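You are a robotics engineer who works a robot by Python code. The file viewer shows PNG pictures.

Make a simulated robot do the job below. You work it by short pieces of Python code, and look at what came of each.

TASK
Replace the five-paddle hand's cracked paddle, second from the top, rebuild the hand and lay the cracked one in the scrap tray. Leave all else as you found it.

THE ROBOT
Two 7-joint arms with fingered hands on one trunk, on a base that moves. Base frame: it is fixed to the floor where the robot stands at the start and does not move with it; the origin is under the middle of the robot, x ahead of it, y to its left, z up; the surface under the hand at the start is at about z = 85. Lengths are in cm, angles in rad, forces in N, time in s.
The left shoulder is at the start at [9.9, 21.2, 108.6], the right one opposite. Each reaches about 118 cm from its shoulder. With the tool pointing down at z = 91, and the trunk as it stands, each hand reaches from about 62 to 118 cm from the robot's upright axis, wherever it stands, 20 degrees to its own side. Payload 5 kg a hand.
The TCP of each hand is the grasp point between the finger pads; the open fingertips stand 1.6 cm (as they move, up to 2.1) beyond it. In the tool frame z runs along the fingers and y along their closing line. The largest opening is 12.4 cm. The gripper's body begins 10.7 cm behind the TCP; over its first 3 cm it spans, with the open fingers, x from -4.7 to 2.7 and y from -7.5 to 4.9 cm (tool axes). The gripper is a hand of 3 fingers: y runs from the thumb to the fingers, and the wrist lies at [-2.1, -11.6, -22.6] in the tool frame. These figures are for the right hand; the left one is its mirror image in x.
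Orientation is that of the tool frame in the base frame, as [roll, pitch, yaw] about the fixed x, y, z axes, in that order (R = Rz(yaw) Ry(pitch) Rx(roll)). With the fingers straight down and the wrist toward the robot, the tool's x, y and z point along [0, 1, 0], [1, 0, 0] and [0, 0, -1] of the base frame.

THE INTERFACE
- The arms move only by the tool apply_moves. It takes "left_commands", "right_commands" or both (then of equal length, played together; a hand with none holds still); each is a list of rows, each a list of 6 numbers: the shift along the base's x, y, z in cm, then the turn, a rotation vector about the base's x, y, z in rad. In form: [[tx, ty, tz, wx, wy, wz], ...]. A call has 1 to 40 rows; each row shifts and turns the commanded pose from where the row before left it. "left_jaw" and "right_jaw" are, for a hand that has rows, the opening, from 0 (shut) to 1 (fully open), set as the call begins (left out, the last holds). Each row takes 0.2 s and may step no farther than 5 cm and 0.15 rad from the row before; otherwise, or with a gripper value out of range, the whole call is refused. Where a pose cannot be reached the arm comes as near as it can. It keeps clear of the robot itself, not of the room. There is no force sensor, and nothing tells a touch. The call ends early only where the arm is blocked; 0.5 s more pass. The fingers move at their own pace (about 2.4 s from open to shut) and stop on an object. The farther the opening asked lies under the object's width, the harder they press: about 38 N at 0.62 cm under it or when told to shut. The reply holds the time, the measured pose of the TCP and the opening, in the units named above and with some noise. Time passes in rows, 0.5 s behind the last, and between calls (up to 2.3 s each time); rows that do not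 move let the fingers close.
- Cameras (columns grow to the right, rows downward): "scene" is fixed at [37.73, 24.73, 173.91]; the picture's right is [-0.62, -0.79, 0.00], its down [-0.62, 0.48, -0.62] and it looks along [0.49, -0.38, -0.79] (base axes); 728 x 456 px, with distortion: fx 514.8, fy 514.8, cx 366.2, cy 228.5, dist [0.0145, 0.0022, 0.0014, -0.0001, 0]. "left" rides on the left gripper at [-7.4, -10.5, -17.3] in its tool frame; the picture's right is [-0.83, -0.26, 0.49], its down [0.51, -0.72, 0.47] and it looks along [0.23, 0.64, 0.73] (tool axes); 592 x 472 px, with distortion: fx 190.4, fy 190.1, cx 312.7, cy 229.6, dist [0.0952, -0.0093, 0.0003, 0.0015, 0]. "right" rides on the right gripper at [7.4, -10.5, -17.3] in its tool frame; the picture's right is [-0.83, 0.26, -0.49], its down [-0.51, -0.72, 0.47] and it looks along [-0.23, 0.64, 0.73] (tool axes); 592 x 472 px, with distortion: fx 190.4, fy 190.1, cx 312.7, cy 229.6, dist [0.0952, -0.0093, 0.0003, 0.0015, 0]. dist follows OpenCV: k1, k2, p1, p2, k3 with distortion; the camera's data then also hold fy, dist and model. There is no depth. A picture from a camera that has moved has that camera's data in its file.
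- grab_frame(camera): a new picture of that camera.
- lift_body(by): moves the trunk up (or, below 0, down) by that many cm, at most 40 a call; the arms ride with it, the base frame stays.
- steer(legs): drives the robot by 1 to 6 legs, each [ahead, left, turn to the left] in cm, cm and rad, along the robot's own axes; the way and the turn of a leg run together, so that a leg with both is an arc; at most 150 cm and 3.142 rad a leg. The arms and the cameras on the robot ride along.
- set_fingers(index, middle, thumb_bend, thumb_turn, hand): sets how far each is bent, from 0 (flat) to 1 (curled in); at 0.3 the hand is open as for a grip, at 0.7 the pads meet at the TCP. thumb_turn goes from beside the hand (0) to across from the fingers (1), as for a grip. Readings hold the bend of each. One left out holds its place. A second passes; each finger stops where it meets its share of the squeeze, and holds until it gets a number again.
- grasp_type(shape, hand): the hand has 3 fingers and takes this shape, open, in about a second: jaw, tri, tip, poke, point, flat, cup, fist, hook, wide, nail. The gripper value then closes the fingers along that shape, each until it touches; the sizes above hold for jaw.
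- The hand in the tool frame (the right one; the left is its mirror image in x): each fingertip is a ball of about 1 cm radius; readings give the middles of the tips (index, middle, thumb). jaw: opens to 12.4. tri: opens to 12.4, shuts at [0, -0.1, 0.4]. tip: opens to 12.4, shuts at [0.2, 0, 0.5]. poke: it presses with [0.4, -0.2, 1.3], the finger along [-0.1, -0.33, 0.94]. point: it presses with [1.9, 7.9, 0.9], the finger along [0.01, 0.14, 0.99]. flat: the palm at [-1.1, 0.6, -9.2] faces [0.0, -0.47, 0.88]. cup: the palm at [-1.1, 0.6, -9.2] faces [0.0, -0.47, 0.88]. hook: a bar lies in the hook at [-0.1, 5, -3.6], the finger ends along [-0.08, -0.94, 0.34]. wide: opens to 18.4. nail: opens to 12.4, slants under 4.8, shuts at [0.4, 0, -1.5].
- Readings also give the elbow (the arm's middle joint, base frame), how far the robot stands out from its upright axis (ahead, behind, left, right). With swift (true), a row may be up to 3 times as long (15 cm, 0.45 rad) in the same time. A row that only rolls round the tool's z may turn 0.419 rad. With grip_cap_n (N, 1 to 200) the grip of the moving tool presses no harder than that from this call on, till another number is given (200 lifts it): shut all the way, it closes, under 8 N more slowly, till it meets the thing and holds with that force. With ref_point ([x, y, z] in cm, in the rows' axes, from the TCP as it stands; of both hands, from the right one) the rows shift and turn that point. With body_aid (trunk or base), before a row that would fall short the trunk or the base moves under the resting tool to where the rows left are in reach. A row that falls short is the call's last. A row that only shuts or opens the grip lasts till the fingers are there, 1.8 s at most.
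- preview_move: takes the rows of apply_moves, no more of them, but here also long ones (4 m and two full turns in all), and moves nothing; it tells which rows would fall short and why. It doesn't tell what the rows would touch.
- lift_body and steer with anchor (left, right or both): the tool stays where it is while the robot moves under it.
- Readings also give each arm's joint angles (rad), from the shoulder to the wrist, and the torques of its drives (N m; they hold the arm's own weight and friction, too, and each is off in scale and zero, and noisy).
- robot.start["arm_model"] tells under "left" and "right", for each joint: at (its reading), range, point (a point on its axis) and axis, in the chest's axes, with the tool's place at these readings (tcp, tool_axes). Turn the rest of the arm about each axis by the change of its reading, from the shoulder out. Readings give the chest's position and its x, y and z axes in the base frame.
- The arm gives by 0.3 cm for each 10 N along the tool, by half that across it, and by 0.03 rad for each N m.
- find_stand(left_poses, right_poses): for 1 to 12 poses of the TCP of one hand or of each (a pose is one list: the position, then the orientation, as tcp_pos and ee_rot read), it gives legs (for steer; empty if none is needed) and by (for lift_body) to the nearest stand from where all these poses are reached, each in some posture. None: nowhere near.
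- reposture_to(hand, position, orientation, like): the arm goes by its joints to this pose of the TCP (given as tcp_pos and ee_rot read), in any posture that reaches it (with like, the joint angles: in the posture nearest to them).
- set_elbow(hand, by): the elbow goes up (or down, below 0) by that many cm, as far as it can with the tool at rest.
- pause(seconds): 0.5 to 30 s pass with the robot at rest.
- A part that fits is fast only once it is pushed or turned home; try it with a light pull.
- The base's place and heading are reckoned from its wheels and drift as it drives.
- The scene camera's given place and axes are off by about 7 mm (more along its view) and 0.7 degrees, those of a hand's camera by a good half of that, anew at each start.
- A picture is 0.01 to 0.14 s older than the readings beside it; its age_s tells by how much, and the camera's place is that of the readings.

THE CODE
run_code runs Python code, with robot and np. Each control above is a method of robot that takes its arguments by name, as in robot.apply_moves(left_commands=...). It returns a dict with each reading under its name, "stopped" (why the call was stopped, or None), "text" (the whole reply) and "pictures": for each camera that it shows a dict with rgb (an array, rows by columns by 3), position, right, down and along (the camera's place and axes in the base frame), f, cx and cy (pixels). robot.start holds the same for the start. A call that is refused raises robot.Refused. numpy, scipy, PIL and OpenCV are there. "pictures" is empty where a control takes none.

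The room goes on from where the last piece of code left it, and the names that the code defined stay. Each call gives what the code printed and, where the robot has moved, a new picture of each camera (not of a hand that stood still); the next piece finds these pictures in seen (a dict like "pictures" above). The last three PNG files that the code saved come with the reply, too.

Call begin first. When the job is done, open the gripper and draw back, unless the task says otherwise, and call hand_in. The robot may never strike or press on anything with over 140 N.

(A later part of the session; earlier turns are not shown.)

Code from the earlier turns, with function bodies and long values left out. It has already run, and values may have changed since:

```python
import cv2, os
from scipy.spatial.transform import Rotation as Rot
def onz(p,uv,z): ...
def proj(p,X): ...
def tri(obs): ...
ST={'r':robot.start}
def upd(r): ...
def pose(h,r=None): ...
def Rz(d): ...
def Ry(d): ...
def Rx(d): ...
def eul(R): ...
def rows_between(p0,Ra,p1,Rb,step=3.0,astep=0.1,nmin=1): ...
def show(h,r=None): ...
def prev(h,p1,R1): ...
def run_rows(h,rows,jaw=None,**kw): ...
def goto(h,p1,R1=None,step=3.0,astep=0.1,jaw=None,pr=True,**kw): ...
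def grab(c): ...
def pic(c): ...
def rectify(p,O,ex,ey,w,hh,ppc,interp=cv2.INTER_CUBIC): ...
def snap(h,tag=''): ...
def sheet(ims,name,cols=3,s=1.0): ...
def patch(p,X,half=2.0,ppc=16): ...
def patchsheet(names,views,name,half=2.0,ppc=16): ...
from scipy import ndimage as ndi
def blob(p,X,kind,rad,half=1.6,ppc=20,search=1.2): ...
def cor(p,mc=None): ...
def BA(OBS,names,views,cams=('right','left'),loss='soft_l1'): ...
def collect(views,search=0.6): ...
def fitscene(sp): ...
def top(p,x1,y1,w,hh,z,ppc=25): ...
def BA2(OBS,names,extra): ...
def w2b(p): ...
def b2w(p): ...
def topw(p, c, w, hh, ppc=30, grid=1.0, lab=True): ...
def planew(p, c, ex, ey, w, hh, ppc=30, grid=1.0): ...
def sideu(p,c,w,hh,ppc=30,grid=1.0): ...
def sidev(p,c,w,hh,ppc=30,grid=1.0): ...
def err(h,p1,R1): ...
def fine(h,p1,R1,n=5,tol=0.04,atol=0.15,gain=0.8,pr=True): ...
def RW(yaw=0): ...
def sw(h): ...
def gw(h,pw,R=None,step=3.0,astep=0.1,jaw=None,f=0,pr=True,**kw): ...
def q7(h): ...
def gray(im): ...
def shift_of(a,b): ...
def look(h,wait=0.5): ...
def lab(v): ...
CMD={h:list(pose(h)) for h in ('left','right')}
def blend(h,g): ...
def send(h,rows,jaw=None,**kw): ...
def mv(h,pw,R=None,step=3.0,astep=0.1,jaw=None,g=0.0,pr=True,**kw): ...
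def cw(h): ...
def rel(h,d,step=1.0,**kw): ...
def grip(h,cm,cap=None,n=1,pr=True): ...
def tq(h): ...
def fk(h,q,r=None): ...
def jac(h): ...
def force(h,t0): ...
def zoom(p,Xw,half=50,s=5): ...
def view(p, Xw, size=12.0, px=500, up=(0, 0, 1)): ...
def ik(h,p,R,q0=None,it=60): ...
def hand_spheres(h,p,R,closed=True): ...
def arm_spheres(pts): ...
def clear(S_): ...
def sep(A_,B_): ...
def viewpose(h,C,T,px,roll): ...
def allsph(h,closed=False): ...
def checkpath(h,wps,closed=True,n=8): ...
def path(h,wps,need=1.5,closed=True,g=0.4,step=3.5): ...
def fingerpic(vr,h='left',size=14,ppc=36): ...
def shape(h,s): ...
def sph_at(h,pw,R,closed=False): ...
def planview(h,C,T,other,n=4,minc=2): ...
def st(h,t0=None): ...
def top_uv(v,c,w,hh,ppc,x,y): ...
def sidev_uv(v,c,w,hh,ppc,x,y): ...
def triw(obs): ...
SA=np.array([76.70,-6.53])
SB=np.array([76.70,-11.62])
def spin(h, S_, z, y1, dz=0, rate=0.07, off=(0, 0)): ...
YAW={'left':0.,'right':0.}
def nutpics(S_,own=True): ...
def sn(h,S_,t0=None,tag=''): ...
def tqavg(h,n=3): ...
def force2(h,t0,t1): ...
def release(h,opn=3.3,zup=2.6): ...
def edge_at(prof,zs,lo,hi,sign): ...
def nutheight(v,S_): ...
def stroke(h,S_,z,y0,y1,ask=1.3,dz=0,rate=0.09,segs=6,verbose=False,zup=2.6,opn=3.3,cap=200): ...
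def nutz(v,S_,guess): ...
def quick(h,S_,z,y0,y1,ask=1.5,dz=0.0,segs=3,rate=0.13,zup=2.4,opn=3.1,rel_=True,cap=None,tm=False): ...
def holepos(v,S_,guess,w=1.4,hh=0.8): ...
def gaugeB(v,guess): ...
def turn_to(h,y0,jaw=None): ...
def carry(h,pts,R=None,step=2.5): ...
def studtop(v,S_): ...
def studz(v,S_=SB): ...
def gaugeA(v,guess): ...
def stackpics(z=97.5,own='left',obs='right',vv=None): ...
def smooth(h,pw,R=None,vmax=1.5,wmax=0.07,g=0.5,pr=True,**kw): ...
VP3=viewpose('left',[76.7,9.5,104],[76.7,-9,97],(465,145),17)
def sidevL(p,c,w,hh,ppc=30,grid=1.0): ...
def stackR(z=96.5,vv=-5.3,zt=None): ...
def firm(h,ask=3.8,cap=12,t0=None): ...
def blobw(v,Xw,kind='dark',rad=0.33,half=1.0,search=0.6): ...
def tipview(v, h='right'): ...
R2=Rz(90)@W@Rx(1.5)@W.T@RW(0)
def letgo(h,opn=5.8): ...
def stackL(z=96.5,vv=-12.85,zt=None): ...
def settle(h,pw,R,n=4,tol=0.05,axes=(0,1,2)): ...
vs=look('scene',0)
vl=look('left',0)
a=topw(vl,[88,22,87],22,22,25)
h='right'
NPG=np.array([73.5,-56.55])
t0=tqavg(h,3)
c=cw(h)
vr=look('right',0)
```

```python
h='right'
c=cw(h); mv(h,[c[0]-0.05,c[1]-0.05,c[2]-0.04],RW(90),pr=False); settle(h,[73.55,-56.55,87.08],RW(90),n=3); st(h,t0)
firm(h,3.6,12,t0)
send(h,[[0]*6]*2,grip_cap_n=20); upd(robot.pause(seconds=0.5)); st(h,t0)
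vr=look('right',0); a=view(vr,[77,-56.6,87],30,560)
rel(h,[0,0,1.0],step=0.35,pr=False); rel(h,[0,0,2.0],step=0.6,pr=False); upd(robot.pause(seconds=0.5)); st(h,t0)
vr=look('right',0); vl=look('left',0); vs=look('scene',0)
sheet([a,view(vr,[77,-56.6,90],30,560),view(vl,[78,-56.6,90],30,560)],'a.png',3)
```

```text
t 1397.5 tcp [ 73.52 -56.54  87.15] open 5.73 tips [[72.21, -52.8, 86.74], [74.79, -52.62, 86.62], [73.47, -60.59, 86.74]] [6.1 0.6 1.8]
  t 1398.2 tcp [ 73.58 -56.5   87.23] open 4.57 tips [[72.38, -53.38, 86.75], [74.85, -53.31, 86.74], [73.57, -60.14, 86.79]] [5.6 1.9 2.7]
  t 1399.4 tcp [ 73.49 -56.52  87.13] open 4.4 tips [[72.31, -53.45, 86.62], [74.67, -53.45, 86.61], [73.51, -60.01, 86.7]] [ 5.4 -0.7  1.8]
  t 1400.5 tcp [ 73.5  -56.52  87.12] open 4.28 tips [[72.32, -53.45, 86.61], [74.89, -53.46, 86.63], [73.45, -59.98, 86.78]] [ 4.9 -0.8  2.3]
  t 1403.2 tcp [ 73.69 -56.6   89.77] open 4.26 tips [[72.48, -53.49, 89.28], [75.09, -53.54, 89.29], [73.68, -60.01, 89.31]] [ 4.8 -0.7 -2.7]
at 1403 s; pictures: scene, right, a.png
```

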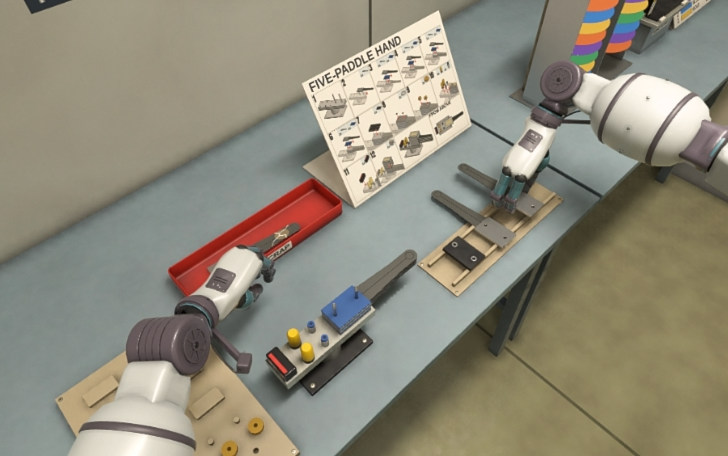

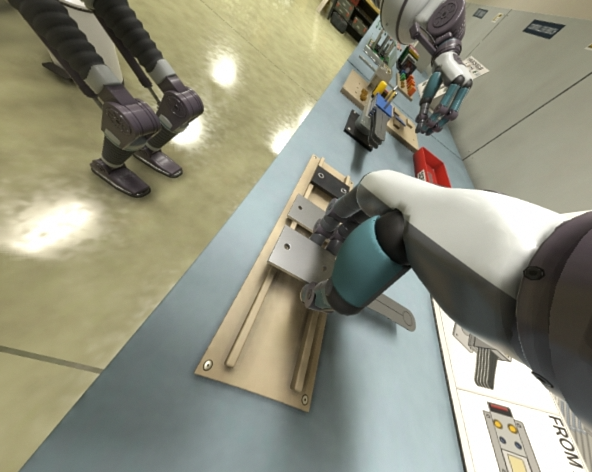

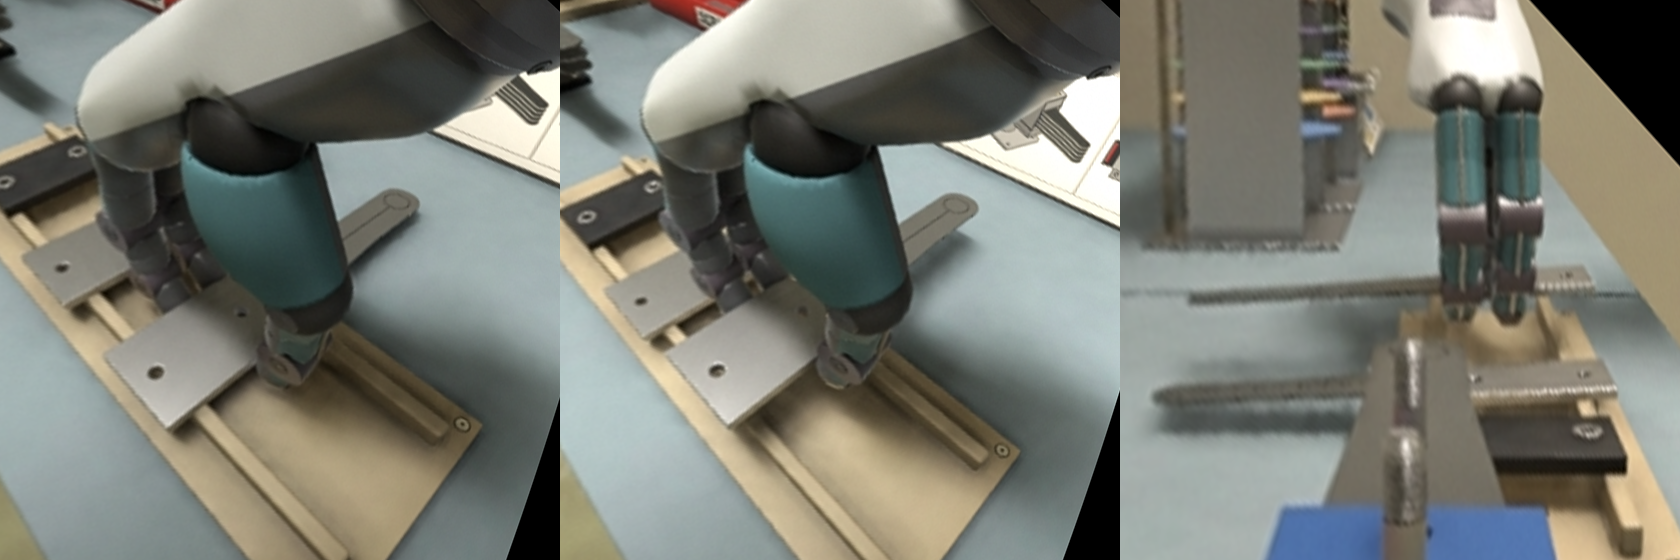

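```python
h='right'
a=sidevL(vl,[78,-56.6,89.5],26,6,30,grid=1)
smooth(h,[73.6,-54,103],RW(90),vmax=2.0); st(h)
smooth(h,[75,-42,103.5],RW(0),vmax=2.0,wmax=0.09); YAW[h]=0; st(h)
vr=look('right',0.5); b=view(vr,[75,-46,103],30,560)
if ST['r']['right_opening']>4.0:
    smooth(h,[76.7,-11.05,102],RW(0),vmax=2.0); st(h)
vr=look('right',0.5); vl=look('left',0)
sheet([a,b,view(vr,[76.7,-14,102],30,560),view(vl,[76.7,-9,99],18,560)],'a.png',2)
print(q7(h))
```

```text
right t 1406.3 W [ 73.48 -54.13 103.16] rv [ 0.12  0.06 89.72] open 4.26 stop None
  t 1406.3 tcp [ 73.48 -54.13 103.16] open 4.26 tips [[72.22, -51.11, 102.63], [74.87, -51.06, 102.68], [73.56, -57.56, 102.82]] 
right t 1412.7 W [ 75.12 -42.03 103.54] rv [ 0.11  0.03 -0.13] open 4.27 stop None
  t 1412.7 tcp [ 75.12 -42.03 103.54] open 4.27 tips [[78.15, -40.79, 103.0], [78.29, -43.27, 103.01], [71.76, -42.01, 103.27]] 
right t 1418.7 W [ 76.54 -11.04 101.95] rv [ 0.11  0.03 -0.13] open 4.27 stop None
  t 1418.7 tcp [ 76.54 -11.04 101.95] open 4.27 tips [[79.57, -9.8, 101.41], [79.72, -12.28, 101.42], [73.21, -11.17, 101.58]] 
[ 2.611  0.641 -1.689  1.876  1.316 -1.325  1.192]
at 1419 s; pictures: scene, right, a.png
```

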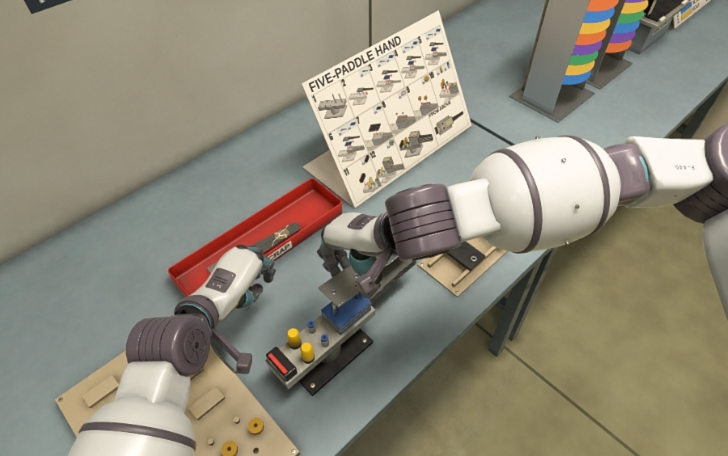

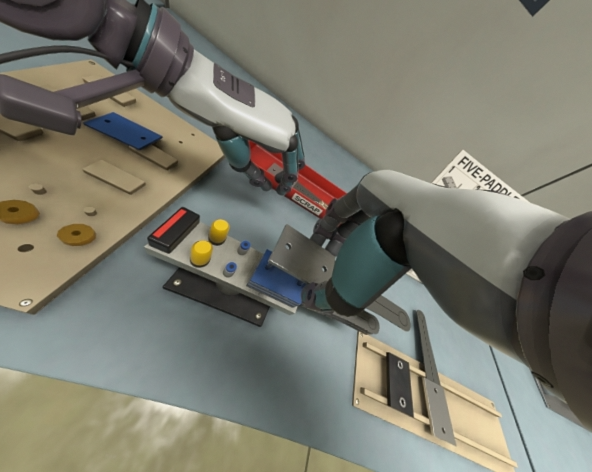

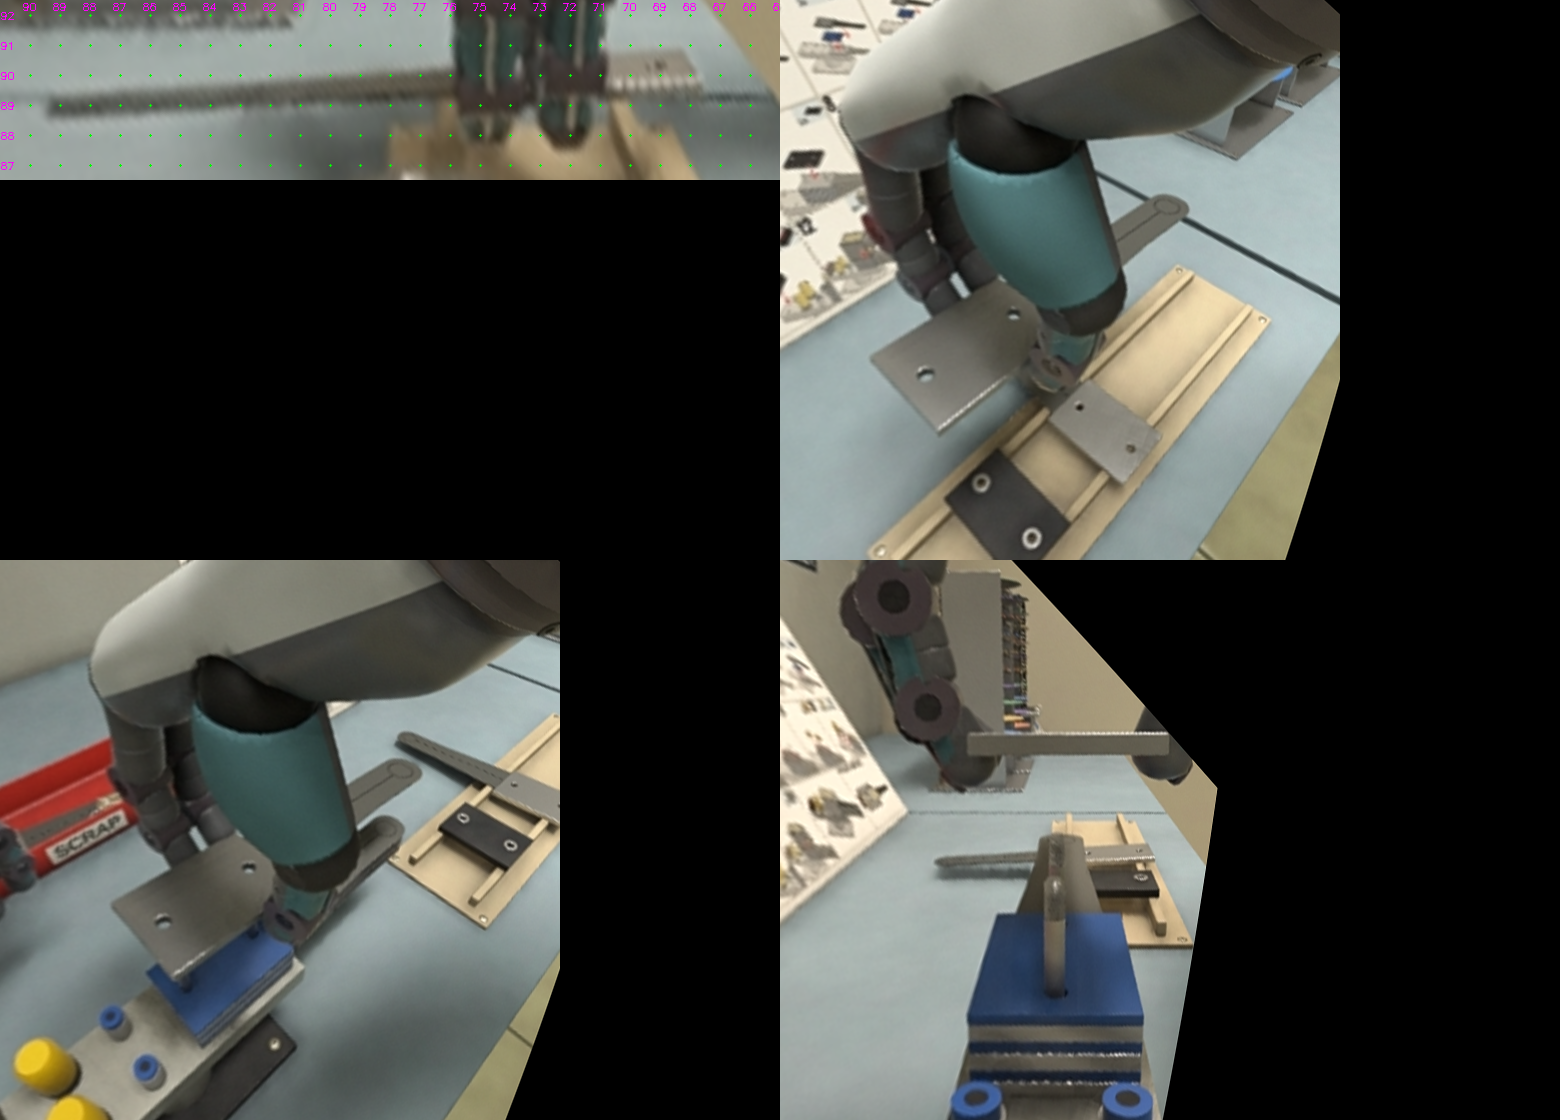

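```python
h='right'
def RU(a,yaw=0,b=0): return Rot.from_rotvec(w2b([np.radians(a),np.radians(b),0])).as_matrix()@RW(yaw)
RP=RU(-2.3)
smooth(h,[76.7,-11.05,99.7],RP,vmax=0.6,wmax=0.02); st(h)
vr=look('right',0.5); vl=look('left',0)
print(b2w(vl['position']),b2w(vr['position']))
sheet([sidevL(vl,[76.7,-5.3,97.5],9,8,80,grid=0.5),topw(vr,[76.7,-8.5,99.7],10,8,80)],'a.png',2)
sheet([view(vr,[76.7,-14,99],26,800),view(vl,[76.7,-6,97.5],10,800)],'b.png',2)
```

```text
right t 1421.2 W [ 76.84 -10.94  99.64] rv [-2.18  0.03  0.1 ] open 4.27 stop None
  t 1421.2 tcp [ 76.84 -10.94  99.64] open 4.27 tips [[79.87, -9.71, 99.05], [80.03, -12.19, 99.16], [73.51, -11.1, 99.28]] 
[ 76.555   9.649 104.066] [ 65.428  -2.427 117.029]
at 1422 s; pictures: scene, right, a.png, b.png
```

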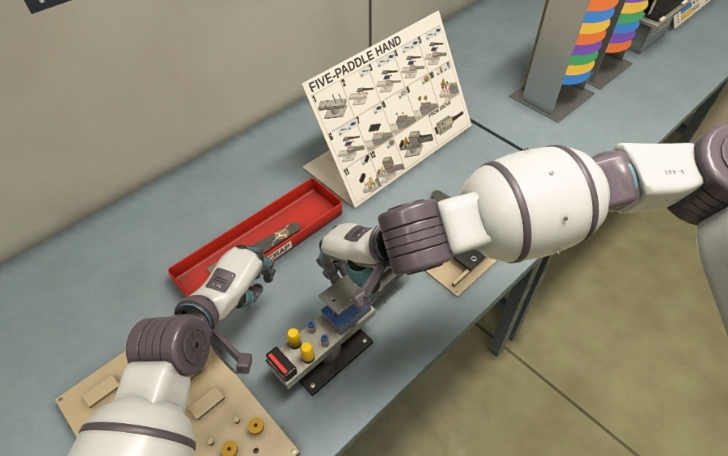

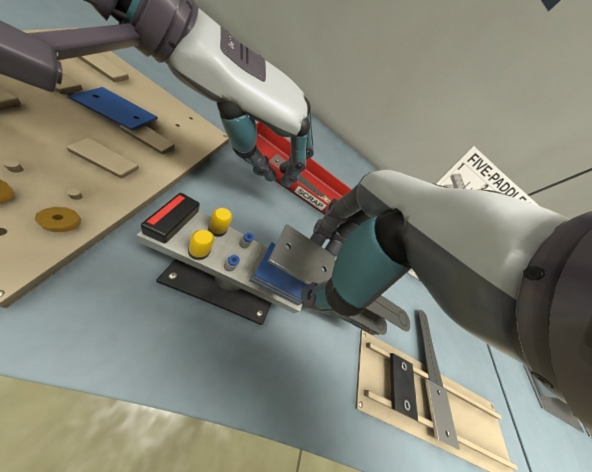

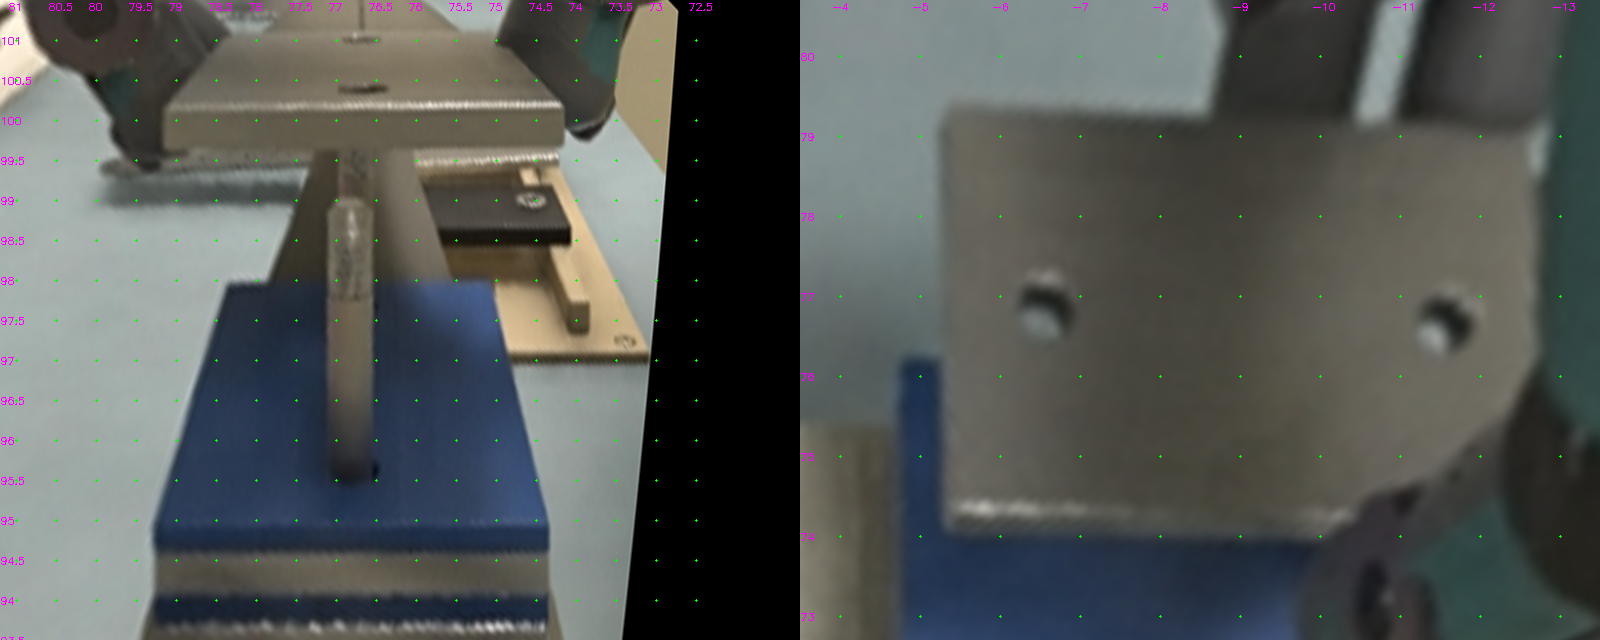

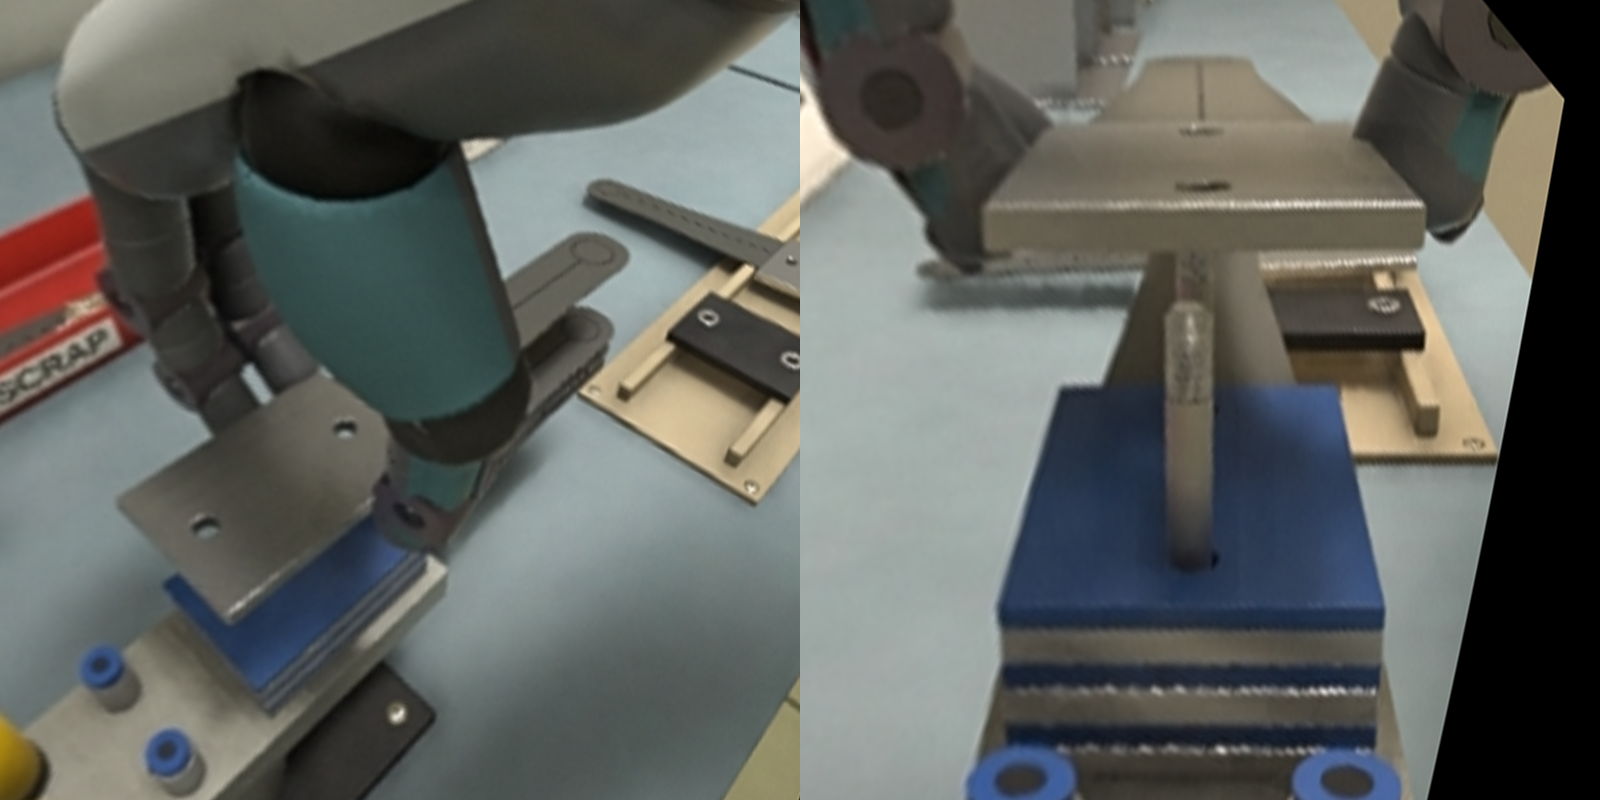

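```python
from scipy.optimize import least_squares
def samp(img,uv):
    return np.stack([ndi.map_coordinates(img[...,c],[uv[...,1],uv[...,0]],order=3,mode='nearest',prefilter=False) for c in range(3)],-1)
def prep(v):
    if 'sp' not in v: v['sp']=np.stack([ndi.spline_filter((v['rgb'][...,c].astype(float)/255)**1.0,order=3) for c in range(3)],-1)
    return v['sp']
def projw(v,Xw): return proj(v,np.array([w2b(x) for x in np.atleast_2d(Xw)]))
def edge(v,A,B,srch=2.0,ridge=False,chan=None):
    # sub-pixel offset of an image edge near the projected 3-D segment A-B (W coords); gives measured image point, normal, strength
    img=prep(v); A=np.array(A,float);B=np.array(B,float)
    uv=projw(v,[A+(B-A)*t for t in np.linspace(0,1,15)]); d=uv[-1]-uv[0]; d/=np.linalg.norm(d); n=np.array([-d[1],d[0]])
    s=np.arange(-srch-1.5,srch+1.51,0.1); pr=samp(img,uv[:,None,:]+s[None,:,None]*n).mean(0)
    if chan is not None: pr=(pr@np.array(chan))[:,None]
    if ridge: g=np.maximum(ndi.gaussian_filter1d(pr.mean(1),8,order=2),0)*30
    else: g=np.linalg.norm(ndi.gaussian_filter1d(pr,5,axis=0,order=1),axis=1)*10
    m=np.abs(s)<=srch; i=np.argmax(g*m*np.exp(-0.5*(s/(srch*1.2))**2))
    while 0<i<len(s)-2 and (g[i+1]>g[i] or g[i-1]>g[i]): i+=1 if g[i+1]>g[i] else -1
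    i=min(max(i,1),len(s)-2); a,b,c=g[i-1:i+2]; off=s[i]+0.1*0.5*(a-c)/(a-2*b+c-1e-12)
    return uv[7]+off*n,n,float(g[i]),float(off)
def T6(x,P): # part pose: x=(du,dv,z,rx,ry,rz deg) about SM
    return np.array([76.70+x[0],-9.075+x[1],x[2]])+np.atleast_2d(P)@Rot.from_rotvec(np.radians(x[3:6])).as_matrix().T
def camadj(v,c):
    q=dict(v); Rr=Rot.from_rotvec(np.radians(c[:3])).as_matrix()
    for k in ('right','down','along'): q[k]=Rr@np.array(v[k])
    q['position']=np.array(v['position'])+np.array(c[3:6]); return q
def overlay(v,segs,Xw,size,px=800,pts=()):
    X=w2b(Xw); d=X-v['position']; d/=np.linalg.norm(d); ex=np.cross(d,[0,0,1]); ex/=np.linalg.norm(ex); ey=np.cross(d,ex)
    im=view(v,Xw,size,px).copy()
    def f(P):
        r=w2b(P)-v['position']; t=((X-v['position'])@d)/(r@d); Q=v['position']+t*r-X
        return (int(round((Q@ex+size/2)*px/size*16)),int(round((Q@ey+size/2)*px/size*16)))
    for A,B,col in segs: cv2.line(im,f(A),f(B),col,1,cv2.LINE_AA,4)
    return im
def boxsegs(x,th,col=(0,255,0),holes=True):
    c=[(2.45,3.75),(-2.45,3.75),(-2.45,-3.75),(2.45,-3.75)]; S=[]
    for i in range(4):
        a,b=c[i],c[(i+1)%4]
        for z in (0,-th): S.append((*T6(x,[[*a,z],[*b,z]]),col))
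        S.append((*T6(x,[[*a,0],[*a,-th]]),col))
    if holes:
        for vv in (2.545,-2.545):
            P=T6(x,[[0.34*np.cos(t),vv+0.34*np.sin(t),0] for t in np.linspace(0,2*np.pi,13)])
            S+=[(P[i],P[i+1],col) for i in range(12)]
    return S
def studsegs(z0,col=(255,0,255)):
    S=[]
    for s in (SA,SB):
        P=[np.array([s[0]+0.3*np.cos(t),s[1]+0.3*np.sin(t),98.4]) for t in np.linspace(0,2*np.pi,13)]
        S+=[(P[i],P[i+1],col) for i in range(12)]
        for du in (-.3,.3): S.append((np.array([s[0]+du,s[1],z0]),np.array([s[0]+du,s[1],98.4]),col))
    return S
x0=np.array([-0.1,0,100.0,0,0,0.]); xs=np.array([0,0,94.75,0,0,0.])
sg=boxsegs(x0,0.6)+boxsegs(xs,0.33,(255,255,0))+studsegs(94.75)
sheet([overlay(vl,sg,[76.7,-6,97.3],9,900),overlay(vr,sg,[76.7,-8.5,98],13,900)],'a.png',2)
```

```text
at 1422 s; pictures: a.png
```

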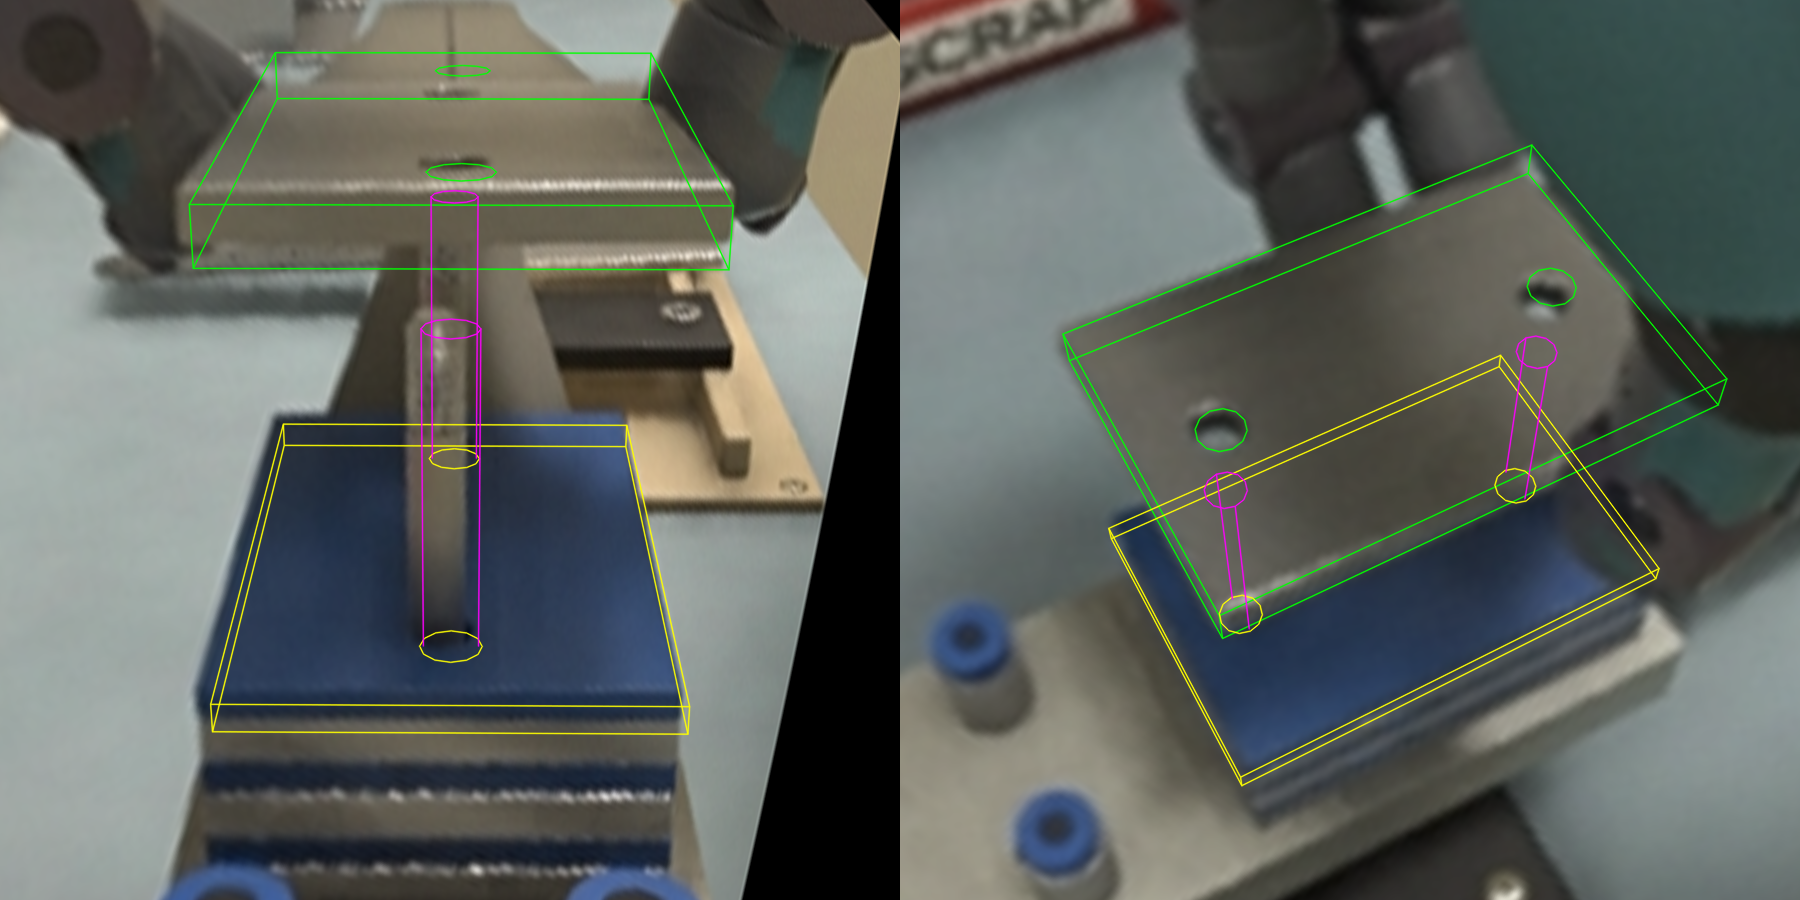

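```python
def fitpart(views,edges,x0,xs,it=4,prior=(0.5,0.5,0.5,5,3,5),pr=True,cprior=(0.5,0.15),s0=3.0):
    # views: dict name->picture; edges: list of (view, 'p'|'s', A, B, kw) in part/stack coordinates
    names=list(views); z=np.r_[x0,np.zeros(6*len(names))]
    for v in views.values(): prep(v)
    def cams(z): return {n:camadj(views[n],z[6+6*i:12+6*i]) for i,n in enumerate(names)}
    for k in range(it):
        C=cams(z); M=[]
        for n,kind,A,B,kw in edges:
            P=T6(z[:6] if kind=='p' else xs,[A,B]); kw=dict(kw); w=kw.pop('w',1)
            M.append(edge(C[n],P[0],P[1],srch=[s0,1.5,1.0,1.0,1.0][k],**kw)+(w,))
        def res(z):
            C=cams(z); r=[]
            for (n,kind,A,B,kw),(uv,nn,g,off,w) in zip(edges,M):
                Pm=T6(z[:6] if kind=='p' else xs,[(np.array(A)+np.array(B))/2])
                r.append(w*min(1,g/0.02)*((projw(C[n],Pm)[0]-uv)@nn)/0.2)
            r+=list((z[:6]-x0)/np.array(prior))
            for i in range(len(names)): r+=list(z[6+6*i:9+6*i]/cprior[0])+list(z[9+6*i:12+6*i]/cprior[1])
            return np.array(r)
        o=least_squares(res,z,loss='soft_l1',f_scale=1.5,diff_step=None,x_scale=1.0,jac='3-point'); z=o.x
    C=cams(z); x=z[:6]
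    cov=np.linalg.inv(o.jac.T@o.jac)
    if pr:
        print('x',x.round(2),'sd',np.sqrt(np.diag(cov))[:6].round(2))
        print(' res px',[ (e[0][0]+e[1],round(float(r_*0.2),1)) for e,r_ in zip(edges,o.fun) if abs(r_*0.2)>0.35])
    return x,C
def report(x,th):
    H=T6(x,[[0,2.545,-th],[0,-2.545,-th]])
    print(' hole bottoms: A d=(%.2f,%.2f) z=%.2f   B d=(%.2f,%.2f) z=%.2f   pitch %.1f roll %.1f yaw %.1f'%(*(H[0,:2]-SA),H[0,2],*(H[1,:2]-SB),H[1,2],*x[3:6]))
    return H
a_,b_=2.45,3.75
def E_stackL(n,th=0.33,zs=94.75):
    E=[(n,'s',[s*a_,3.3,0],[s*a_,0.3,0],{}) for s in (1,-1)]+[(n,'s',[s*a_,0,0],[s*a_,-3.3,0],{}) for s in (1,-1)]
    E+=[(n,'s',[s*0.8,b_,-th],[s*2.2,b_,-th],{}) for s in (1,-1)]
    E+=[(n,'s',[s*a_,b_,-0.05],[s*a_,b_,-1.2],{}) for s in (1,-1)]
    E+=[(n,'s',[s*1.7,-b_,0],[s*2.3,-b_,0],{}) for s in (1,-1)]
    E+=[(n,'s',[s*0.3,2.545,0.6],[s*0.3,2.545,1.9],{}) for s in (1,-1)]
    return E
def E_partL(n,th=0.6):
    E=[(n,'p',[s*a_,b_,-0.1],[s*a_,b_,-th+0.05],{}) for s in (1,-1)]
    E+=[(n,'p',[s*a_,3.3,0],[s*a_,0,0],{}) for s in (1,-1)]+[(n,'p',[s*a_,0,0],[s*a_,-3.3,0],{}) for s in (1,-1)]
    E+=[(n,'p',[s*1.0,b_,-th],[s*2.2,b_,-th],{'w':0.5}) for s in (1,-1)]
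    return E
def E_stackR(n,th=0.33):
    return [(n,'s',[-a_,3.4,-th],[-a_,0.5,-th],{}),(n,'s',[-a_,0.5,-th],[-a_,-2.5,-th],{}),(n,'s',[2.2,b_,-th],[0,b_,-th],{'chan':(-1,0,1)}),(n,'s',[0,b_,-th],[-2.2,b_,-th],{'chan':(-1,0,1)})]
def E_partR(n,th=0.6):
    return [(n,'p',[2.2,b_,-th],[1.0,b_,-th],{}),(n,'p',[0,b_,-th],[-2.0,b_,-th],{}),(n,'p',[a_,3.4,0],[a_,0.8,0],{}),(n,'p',[-a_,3.2,-th],[-a_,1.2,-th],{}),(n,'p',[-a_,1.2,-th],[-a_,-0.8,-th],{})]
def E_bladeL(n):
    return [(n,'p',[0,-6,-0.12],[0,-14,-0.12],{'ridge':True}),(n,'p',[0.6,-17.6,-0.12],[-0.6,-17.6,-0.12],{})]
x0=np.array([-0.1,0,99.8,3,0,0.])
EE=E_stackL('l')+E_partL('l')+E_stackR('r')+E_partR('r')
x,C=fitpart({'l':vl,'r':vr},EE,x0,xs); report(x,0.6)
def bladesegs(x,col=(0,255,0)):
    P=T6(x,[[1.85,-3.75,-.12],[1.3,-16.4,-.12],[0.92,-17.3,-.12],[0,-17.7,-.12],[-0.92,-17.3,-.12],[-1.3,-16.4,-.12],[-1.85,-3.75,-.12]])
    return [(P[i],P[i+1],col) for i in range(6)]+[(*T6(x,[[0,-3.75,-.12],[0,-15,-.12]]),col)]
sg=boxsegs(x,0.6)+bladesegs(x)+boxsegs(xs,0.33,(255,255,0))+studsegs(94.75)
sheet([overlay(C['l'],sg,[76.7,-6,97.6],9,900),overlay(C['r'],sg,[76.7,-11.5,98],22,900)],'a.png',2)
```

```text
x [-0.11  0.14 99.67  3.66  0.81  1.53] sd [0.02 0.03 0.02 0.38 0.57 0.28]
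 res px [('ls', 0.5), ('lp', 0.5), ('lp', 0.6), ('lp', -0.6)]
 hole bottoms: A d=(-0.18,0.18) z=99.24   B d=(-0.05,0.19) z=98.91   pitch 3.7 roll 0.8 yaw 1.5
at 1422 s; pictures: a.png
```

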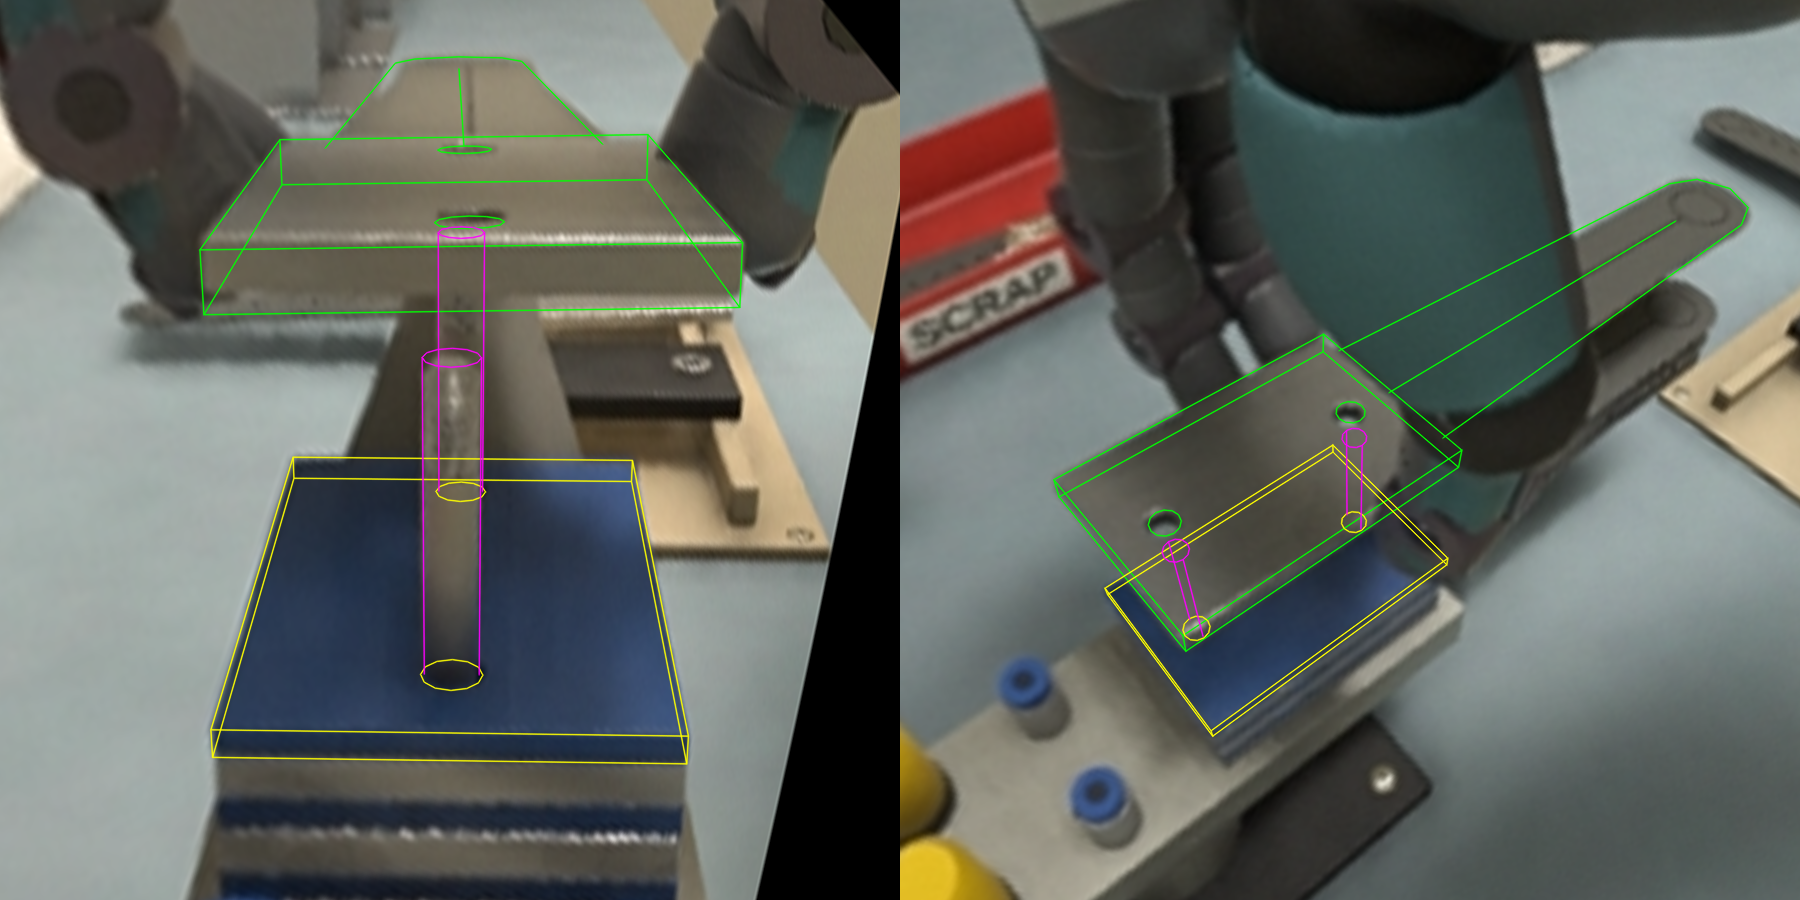

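```python
def E_partL(n,th=0.6):
    E=[(n,'p',[s*a_,b_,-0.1],[s*a_,b_,-th+0.05],{}) for s in (1,-1)]
    E+=[(n,'p',[s*a_,3.3,0],[s*a_,0,0],{}) for s in (1,-1)]+[(n,'p',[s*a_,0,0],[s*a_,-3.3,0],{}) for s in (1,-1)]
    E+=[(n,'p',[0.8,b_,-th],[-0.3,b_,-th],{})]
    E+=[(n,'p',[0.22,vv-0.1,-0.01],[-0.22,vv-0.1,-0.01],{'ridge':True,'w':0.6}) for vv in (2.545,-2.545)]
    return E
def bw(v_): return 1.85+(1.3-1.85)*(-3.75-v_)/(16.4-3.75)
def E_bladeR(n):
    return [(n,'p',[bw(-13),-13,-.12],[bw(-16),-16,-.12],{}),(n,'p',[-bw(-13.5),-13.5,-.48],[-bw(-16),-16,-.48],{}),(n,'p',[0,-12,-.12],[0,-15,-.12],{'ridge':True})]
EE=E_stackL('l')+E_partL('l')+E_bladeL('l')+E_stackR('r')+E_partR('r')+E_bladeR('r')
x,C=fitpart({'l':vl,'r':vr},EE,np.array([-0.12,0.14,99.75,4,0.3,1.2]),xs,s0=1.5); report(x,0.6)
def showfit(x,C,th=0.6,blade=True,zs=94.75,ths=0.33,name='a.png',sl=9,sr=22):
    xs_=np.array([0,0,zs,0,0,0.])
    sg=boxsegs(x,th)+(bladesegs(x) if blade else [])+boxsegs(xs_,ths,(255,255,0))+studsegs(zs)
    zc=(x[2]+zs)/2+0.4
    sheet([overlay(C['l'],sg,[76.7,-6,zc],sl,900),overlay(C['r'],sg,[76.7,-11.5 if blade else -9,zc+0.4],sr,900)],name,2)
showfit(x,C)
```

```text
x [-0.18  0.21 99.69  3.82 -1.4   1.2 ] sd [0.02 0.04 0.02 0.17 0.41 0.13]
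 res px [('ls', 0.6), ('ls', 0.5), ('lp', -0.9), ('rp', 0.4), ('rp', -0.4), ('rp', 0.9)]
 hole bottoms: A d=(-0.22,0.24) z=99.26   B d=(-0.11,0.26) z=98.93   pitch 3.8 roll -1.4 yaw 1.2
at 1422 s; pictures: a.png
```

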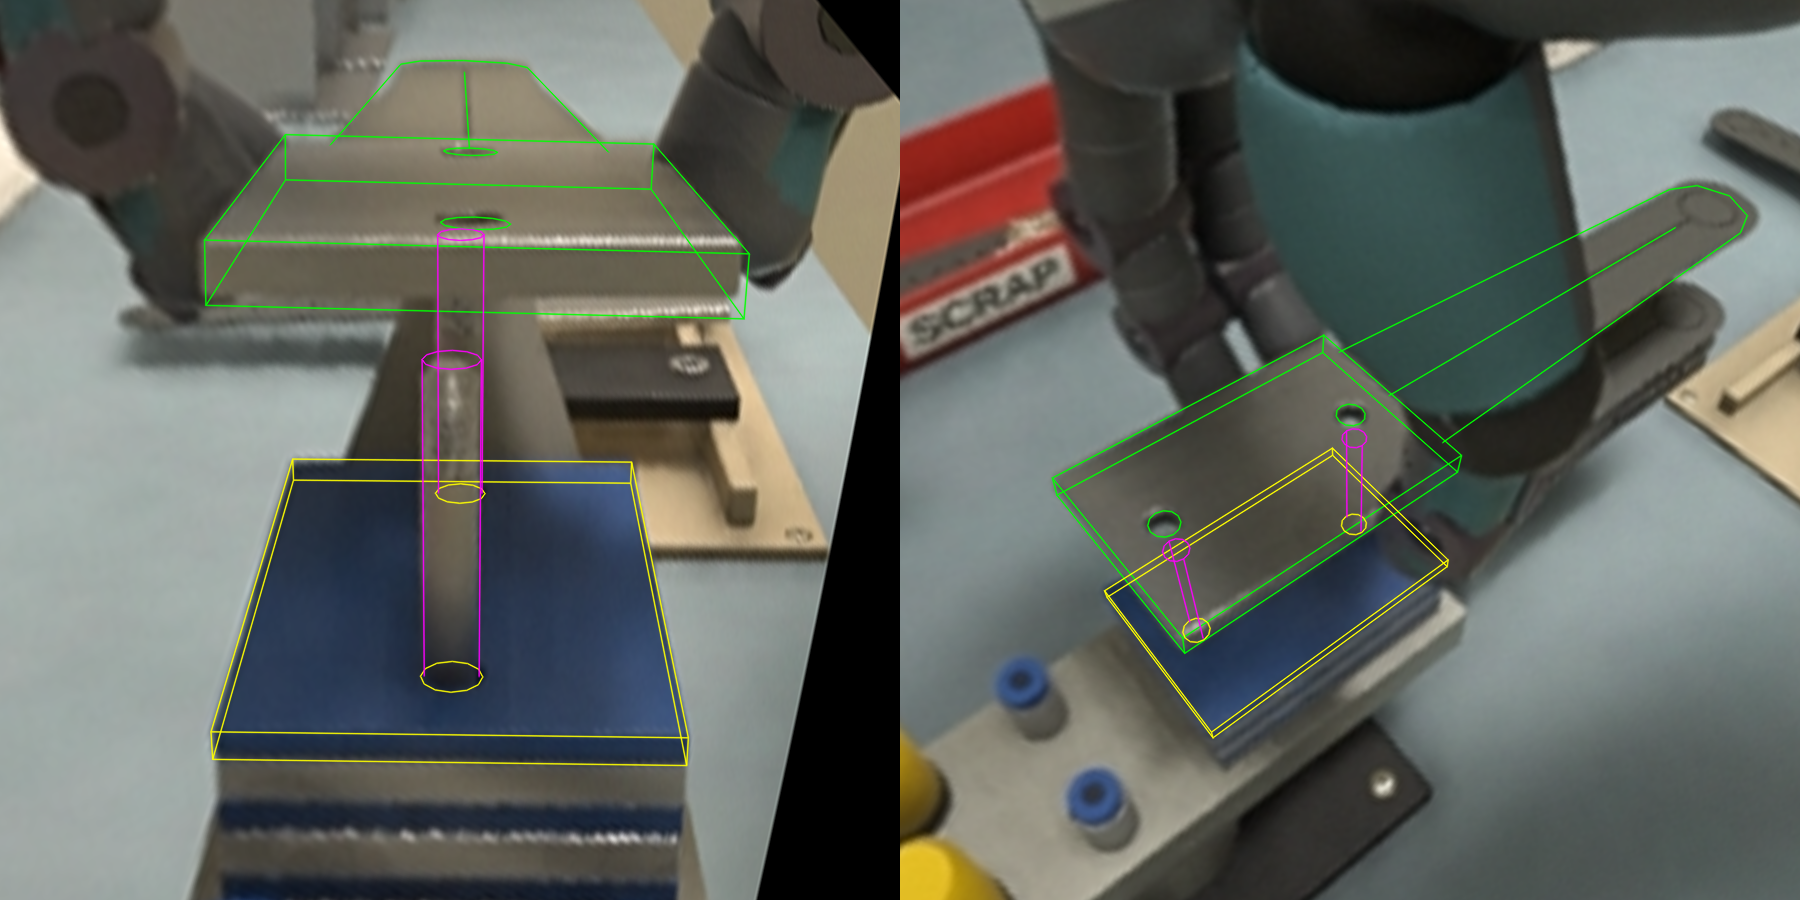

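```python
def E_partL(n,th=0.6):
    E=[(n,'p',[s*a_,b_,-0.1],[s*a_,b_,-th+0.05],{}) for s in (1,-1)]
    E+=[(n,'p',[s*a_,3.3,0],[s*a_,0,0],{}) for s in (1,-1)]+[(n,'p',[s*a_,0,0],[s*a_,-3.3,0],{}) for s in (1,-1)]
    E+=[(n,'p',[0.8,b_,-th],[-0.3,b_,-th],{})]
    E+=[(n,'p',[s*0.5,b_,-0.02],[s*2.1,b_,-0.02],{'ridge':True,'chan':(-.33,-.33,-.33)}) for s in (1,-1)]
    E+=[(n,'p',[0.22,vv-0.1,-0.01],[-0.22,vv-0.1,-0.01],{'ridge':True,'w':0.6}) for vv in (2.545,-2.545)]
    return E
EE=E_stackL('l')+E_partL('l')+E_bladeL('l')+E_stackR('r')+E_partR('r')+E_bladeR('r')
x,C=fitpart({'l':vl,'r':vr},EE,np.array([-0.12,0.14,99.8,4,0.0,1.2]),xs,s0=1.5); report(x,0.6)
def correct(h,x,tgt,g=1.0,step=0.3,mask=(1,1,1,1,1,1)):
    # move the hand so that the part goes from pose x to pose tgt
    d=(np.array(tgt,float)-x)*np.array(mask)*g
    Rr=Rot.from_rotvec(w2b(np.radians(d[3:6]))).as_matrix(); c=w2b(T6(x,[0,0,0])[0]); p=pose(h)[0]
    dp=w2b(d[:3])+(Rr-np.eye(3))@(p-c)
    mv(h,b2w(CMD[h][0]+dp),Rr@CMD[h][1],step=step,astep=0.02,pr=False); upd(robot.pause(seconds=0.5))
    return x+d
xg=correct('right',x,[0,0,99.55,0,0,0],mask=(1,1,1,1,0,1)); st('right')
vr=look('right',0.5); vl=look('left',0)
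x,C=fitpart({'l':vl,'r':vr},EE,xg,xs,s0=2.5); report(x,0.6); showfit(x,C)
```

```text
x [-0.15  0.12 99.71  4.2  -0.89  1.01] sd [0.02 0.03 0.02 0.23 0.34 0.13]
 res px [('ls', 0.6), ('ls', 0.5), ('lp', -0.5), ('lp', 0.4), ('lp', 1.2), ('lp', 0.6), ('lp', 0.9), ('rp', -0.4), ('rp', 0.9)]
 hole bottoms: A d=(-0.19,0.16) z=99.30   B d=(-0.10,0.17) z=98.93   pitch 4.2 roll -0.9 yaw 1.0
  t 1423.4 tcp [ 76.93 -11.24  99.61] open 4.27 tips [[79.98, -10.12, 98.93], [80.09, -12.58, 99.22], [73.6, -11.36, 99.26]] 
x [-0.06  0.1  99.52 -0.64 -1.85  0.23] sd [0.03 0.05 0.02 0.18 0.85 0.15]
 res px [('ls', 0.4), ('ls', 0.5), ('ls', 0.4), ('lp', -0.5), ('lp', 1.6), ('lp', 0.4), ('lp', -1.3), ('lp', 0.8), ('rp', 0.7), ('rp', -0.4), ('rp', 0.7)]
 hole bottoms: A d=(-0.05,0.09) z=98.89   B d=(-0.03,0.09) z=98.95   pitch -0.6 roll -1.8 yaw 0.2
at 1424 s; pictures: scene, right, a.png
```

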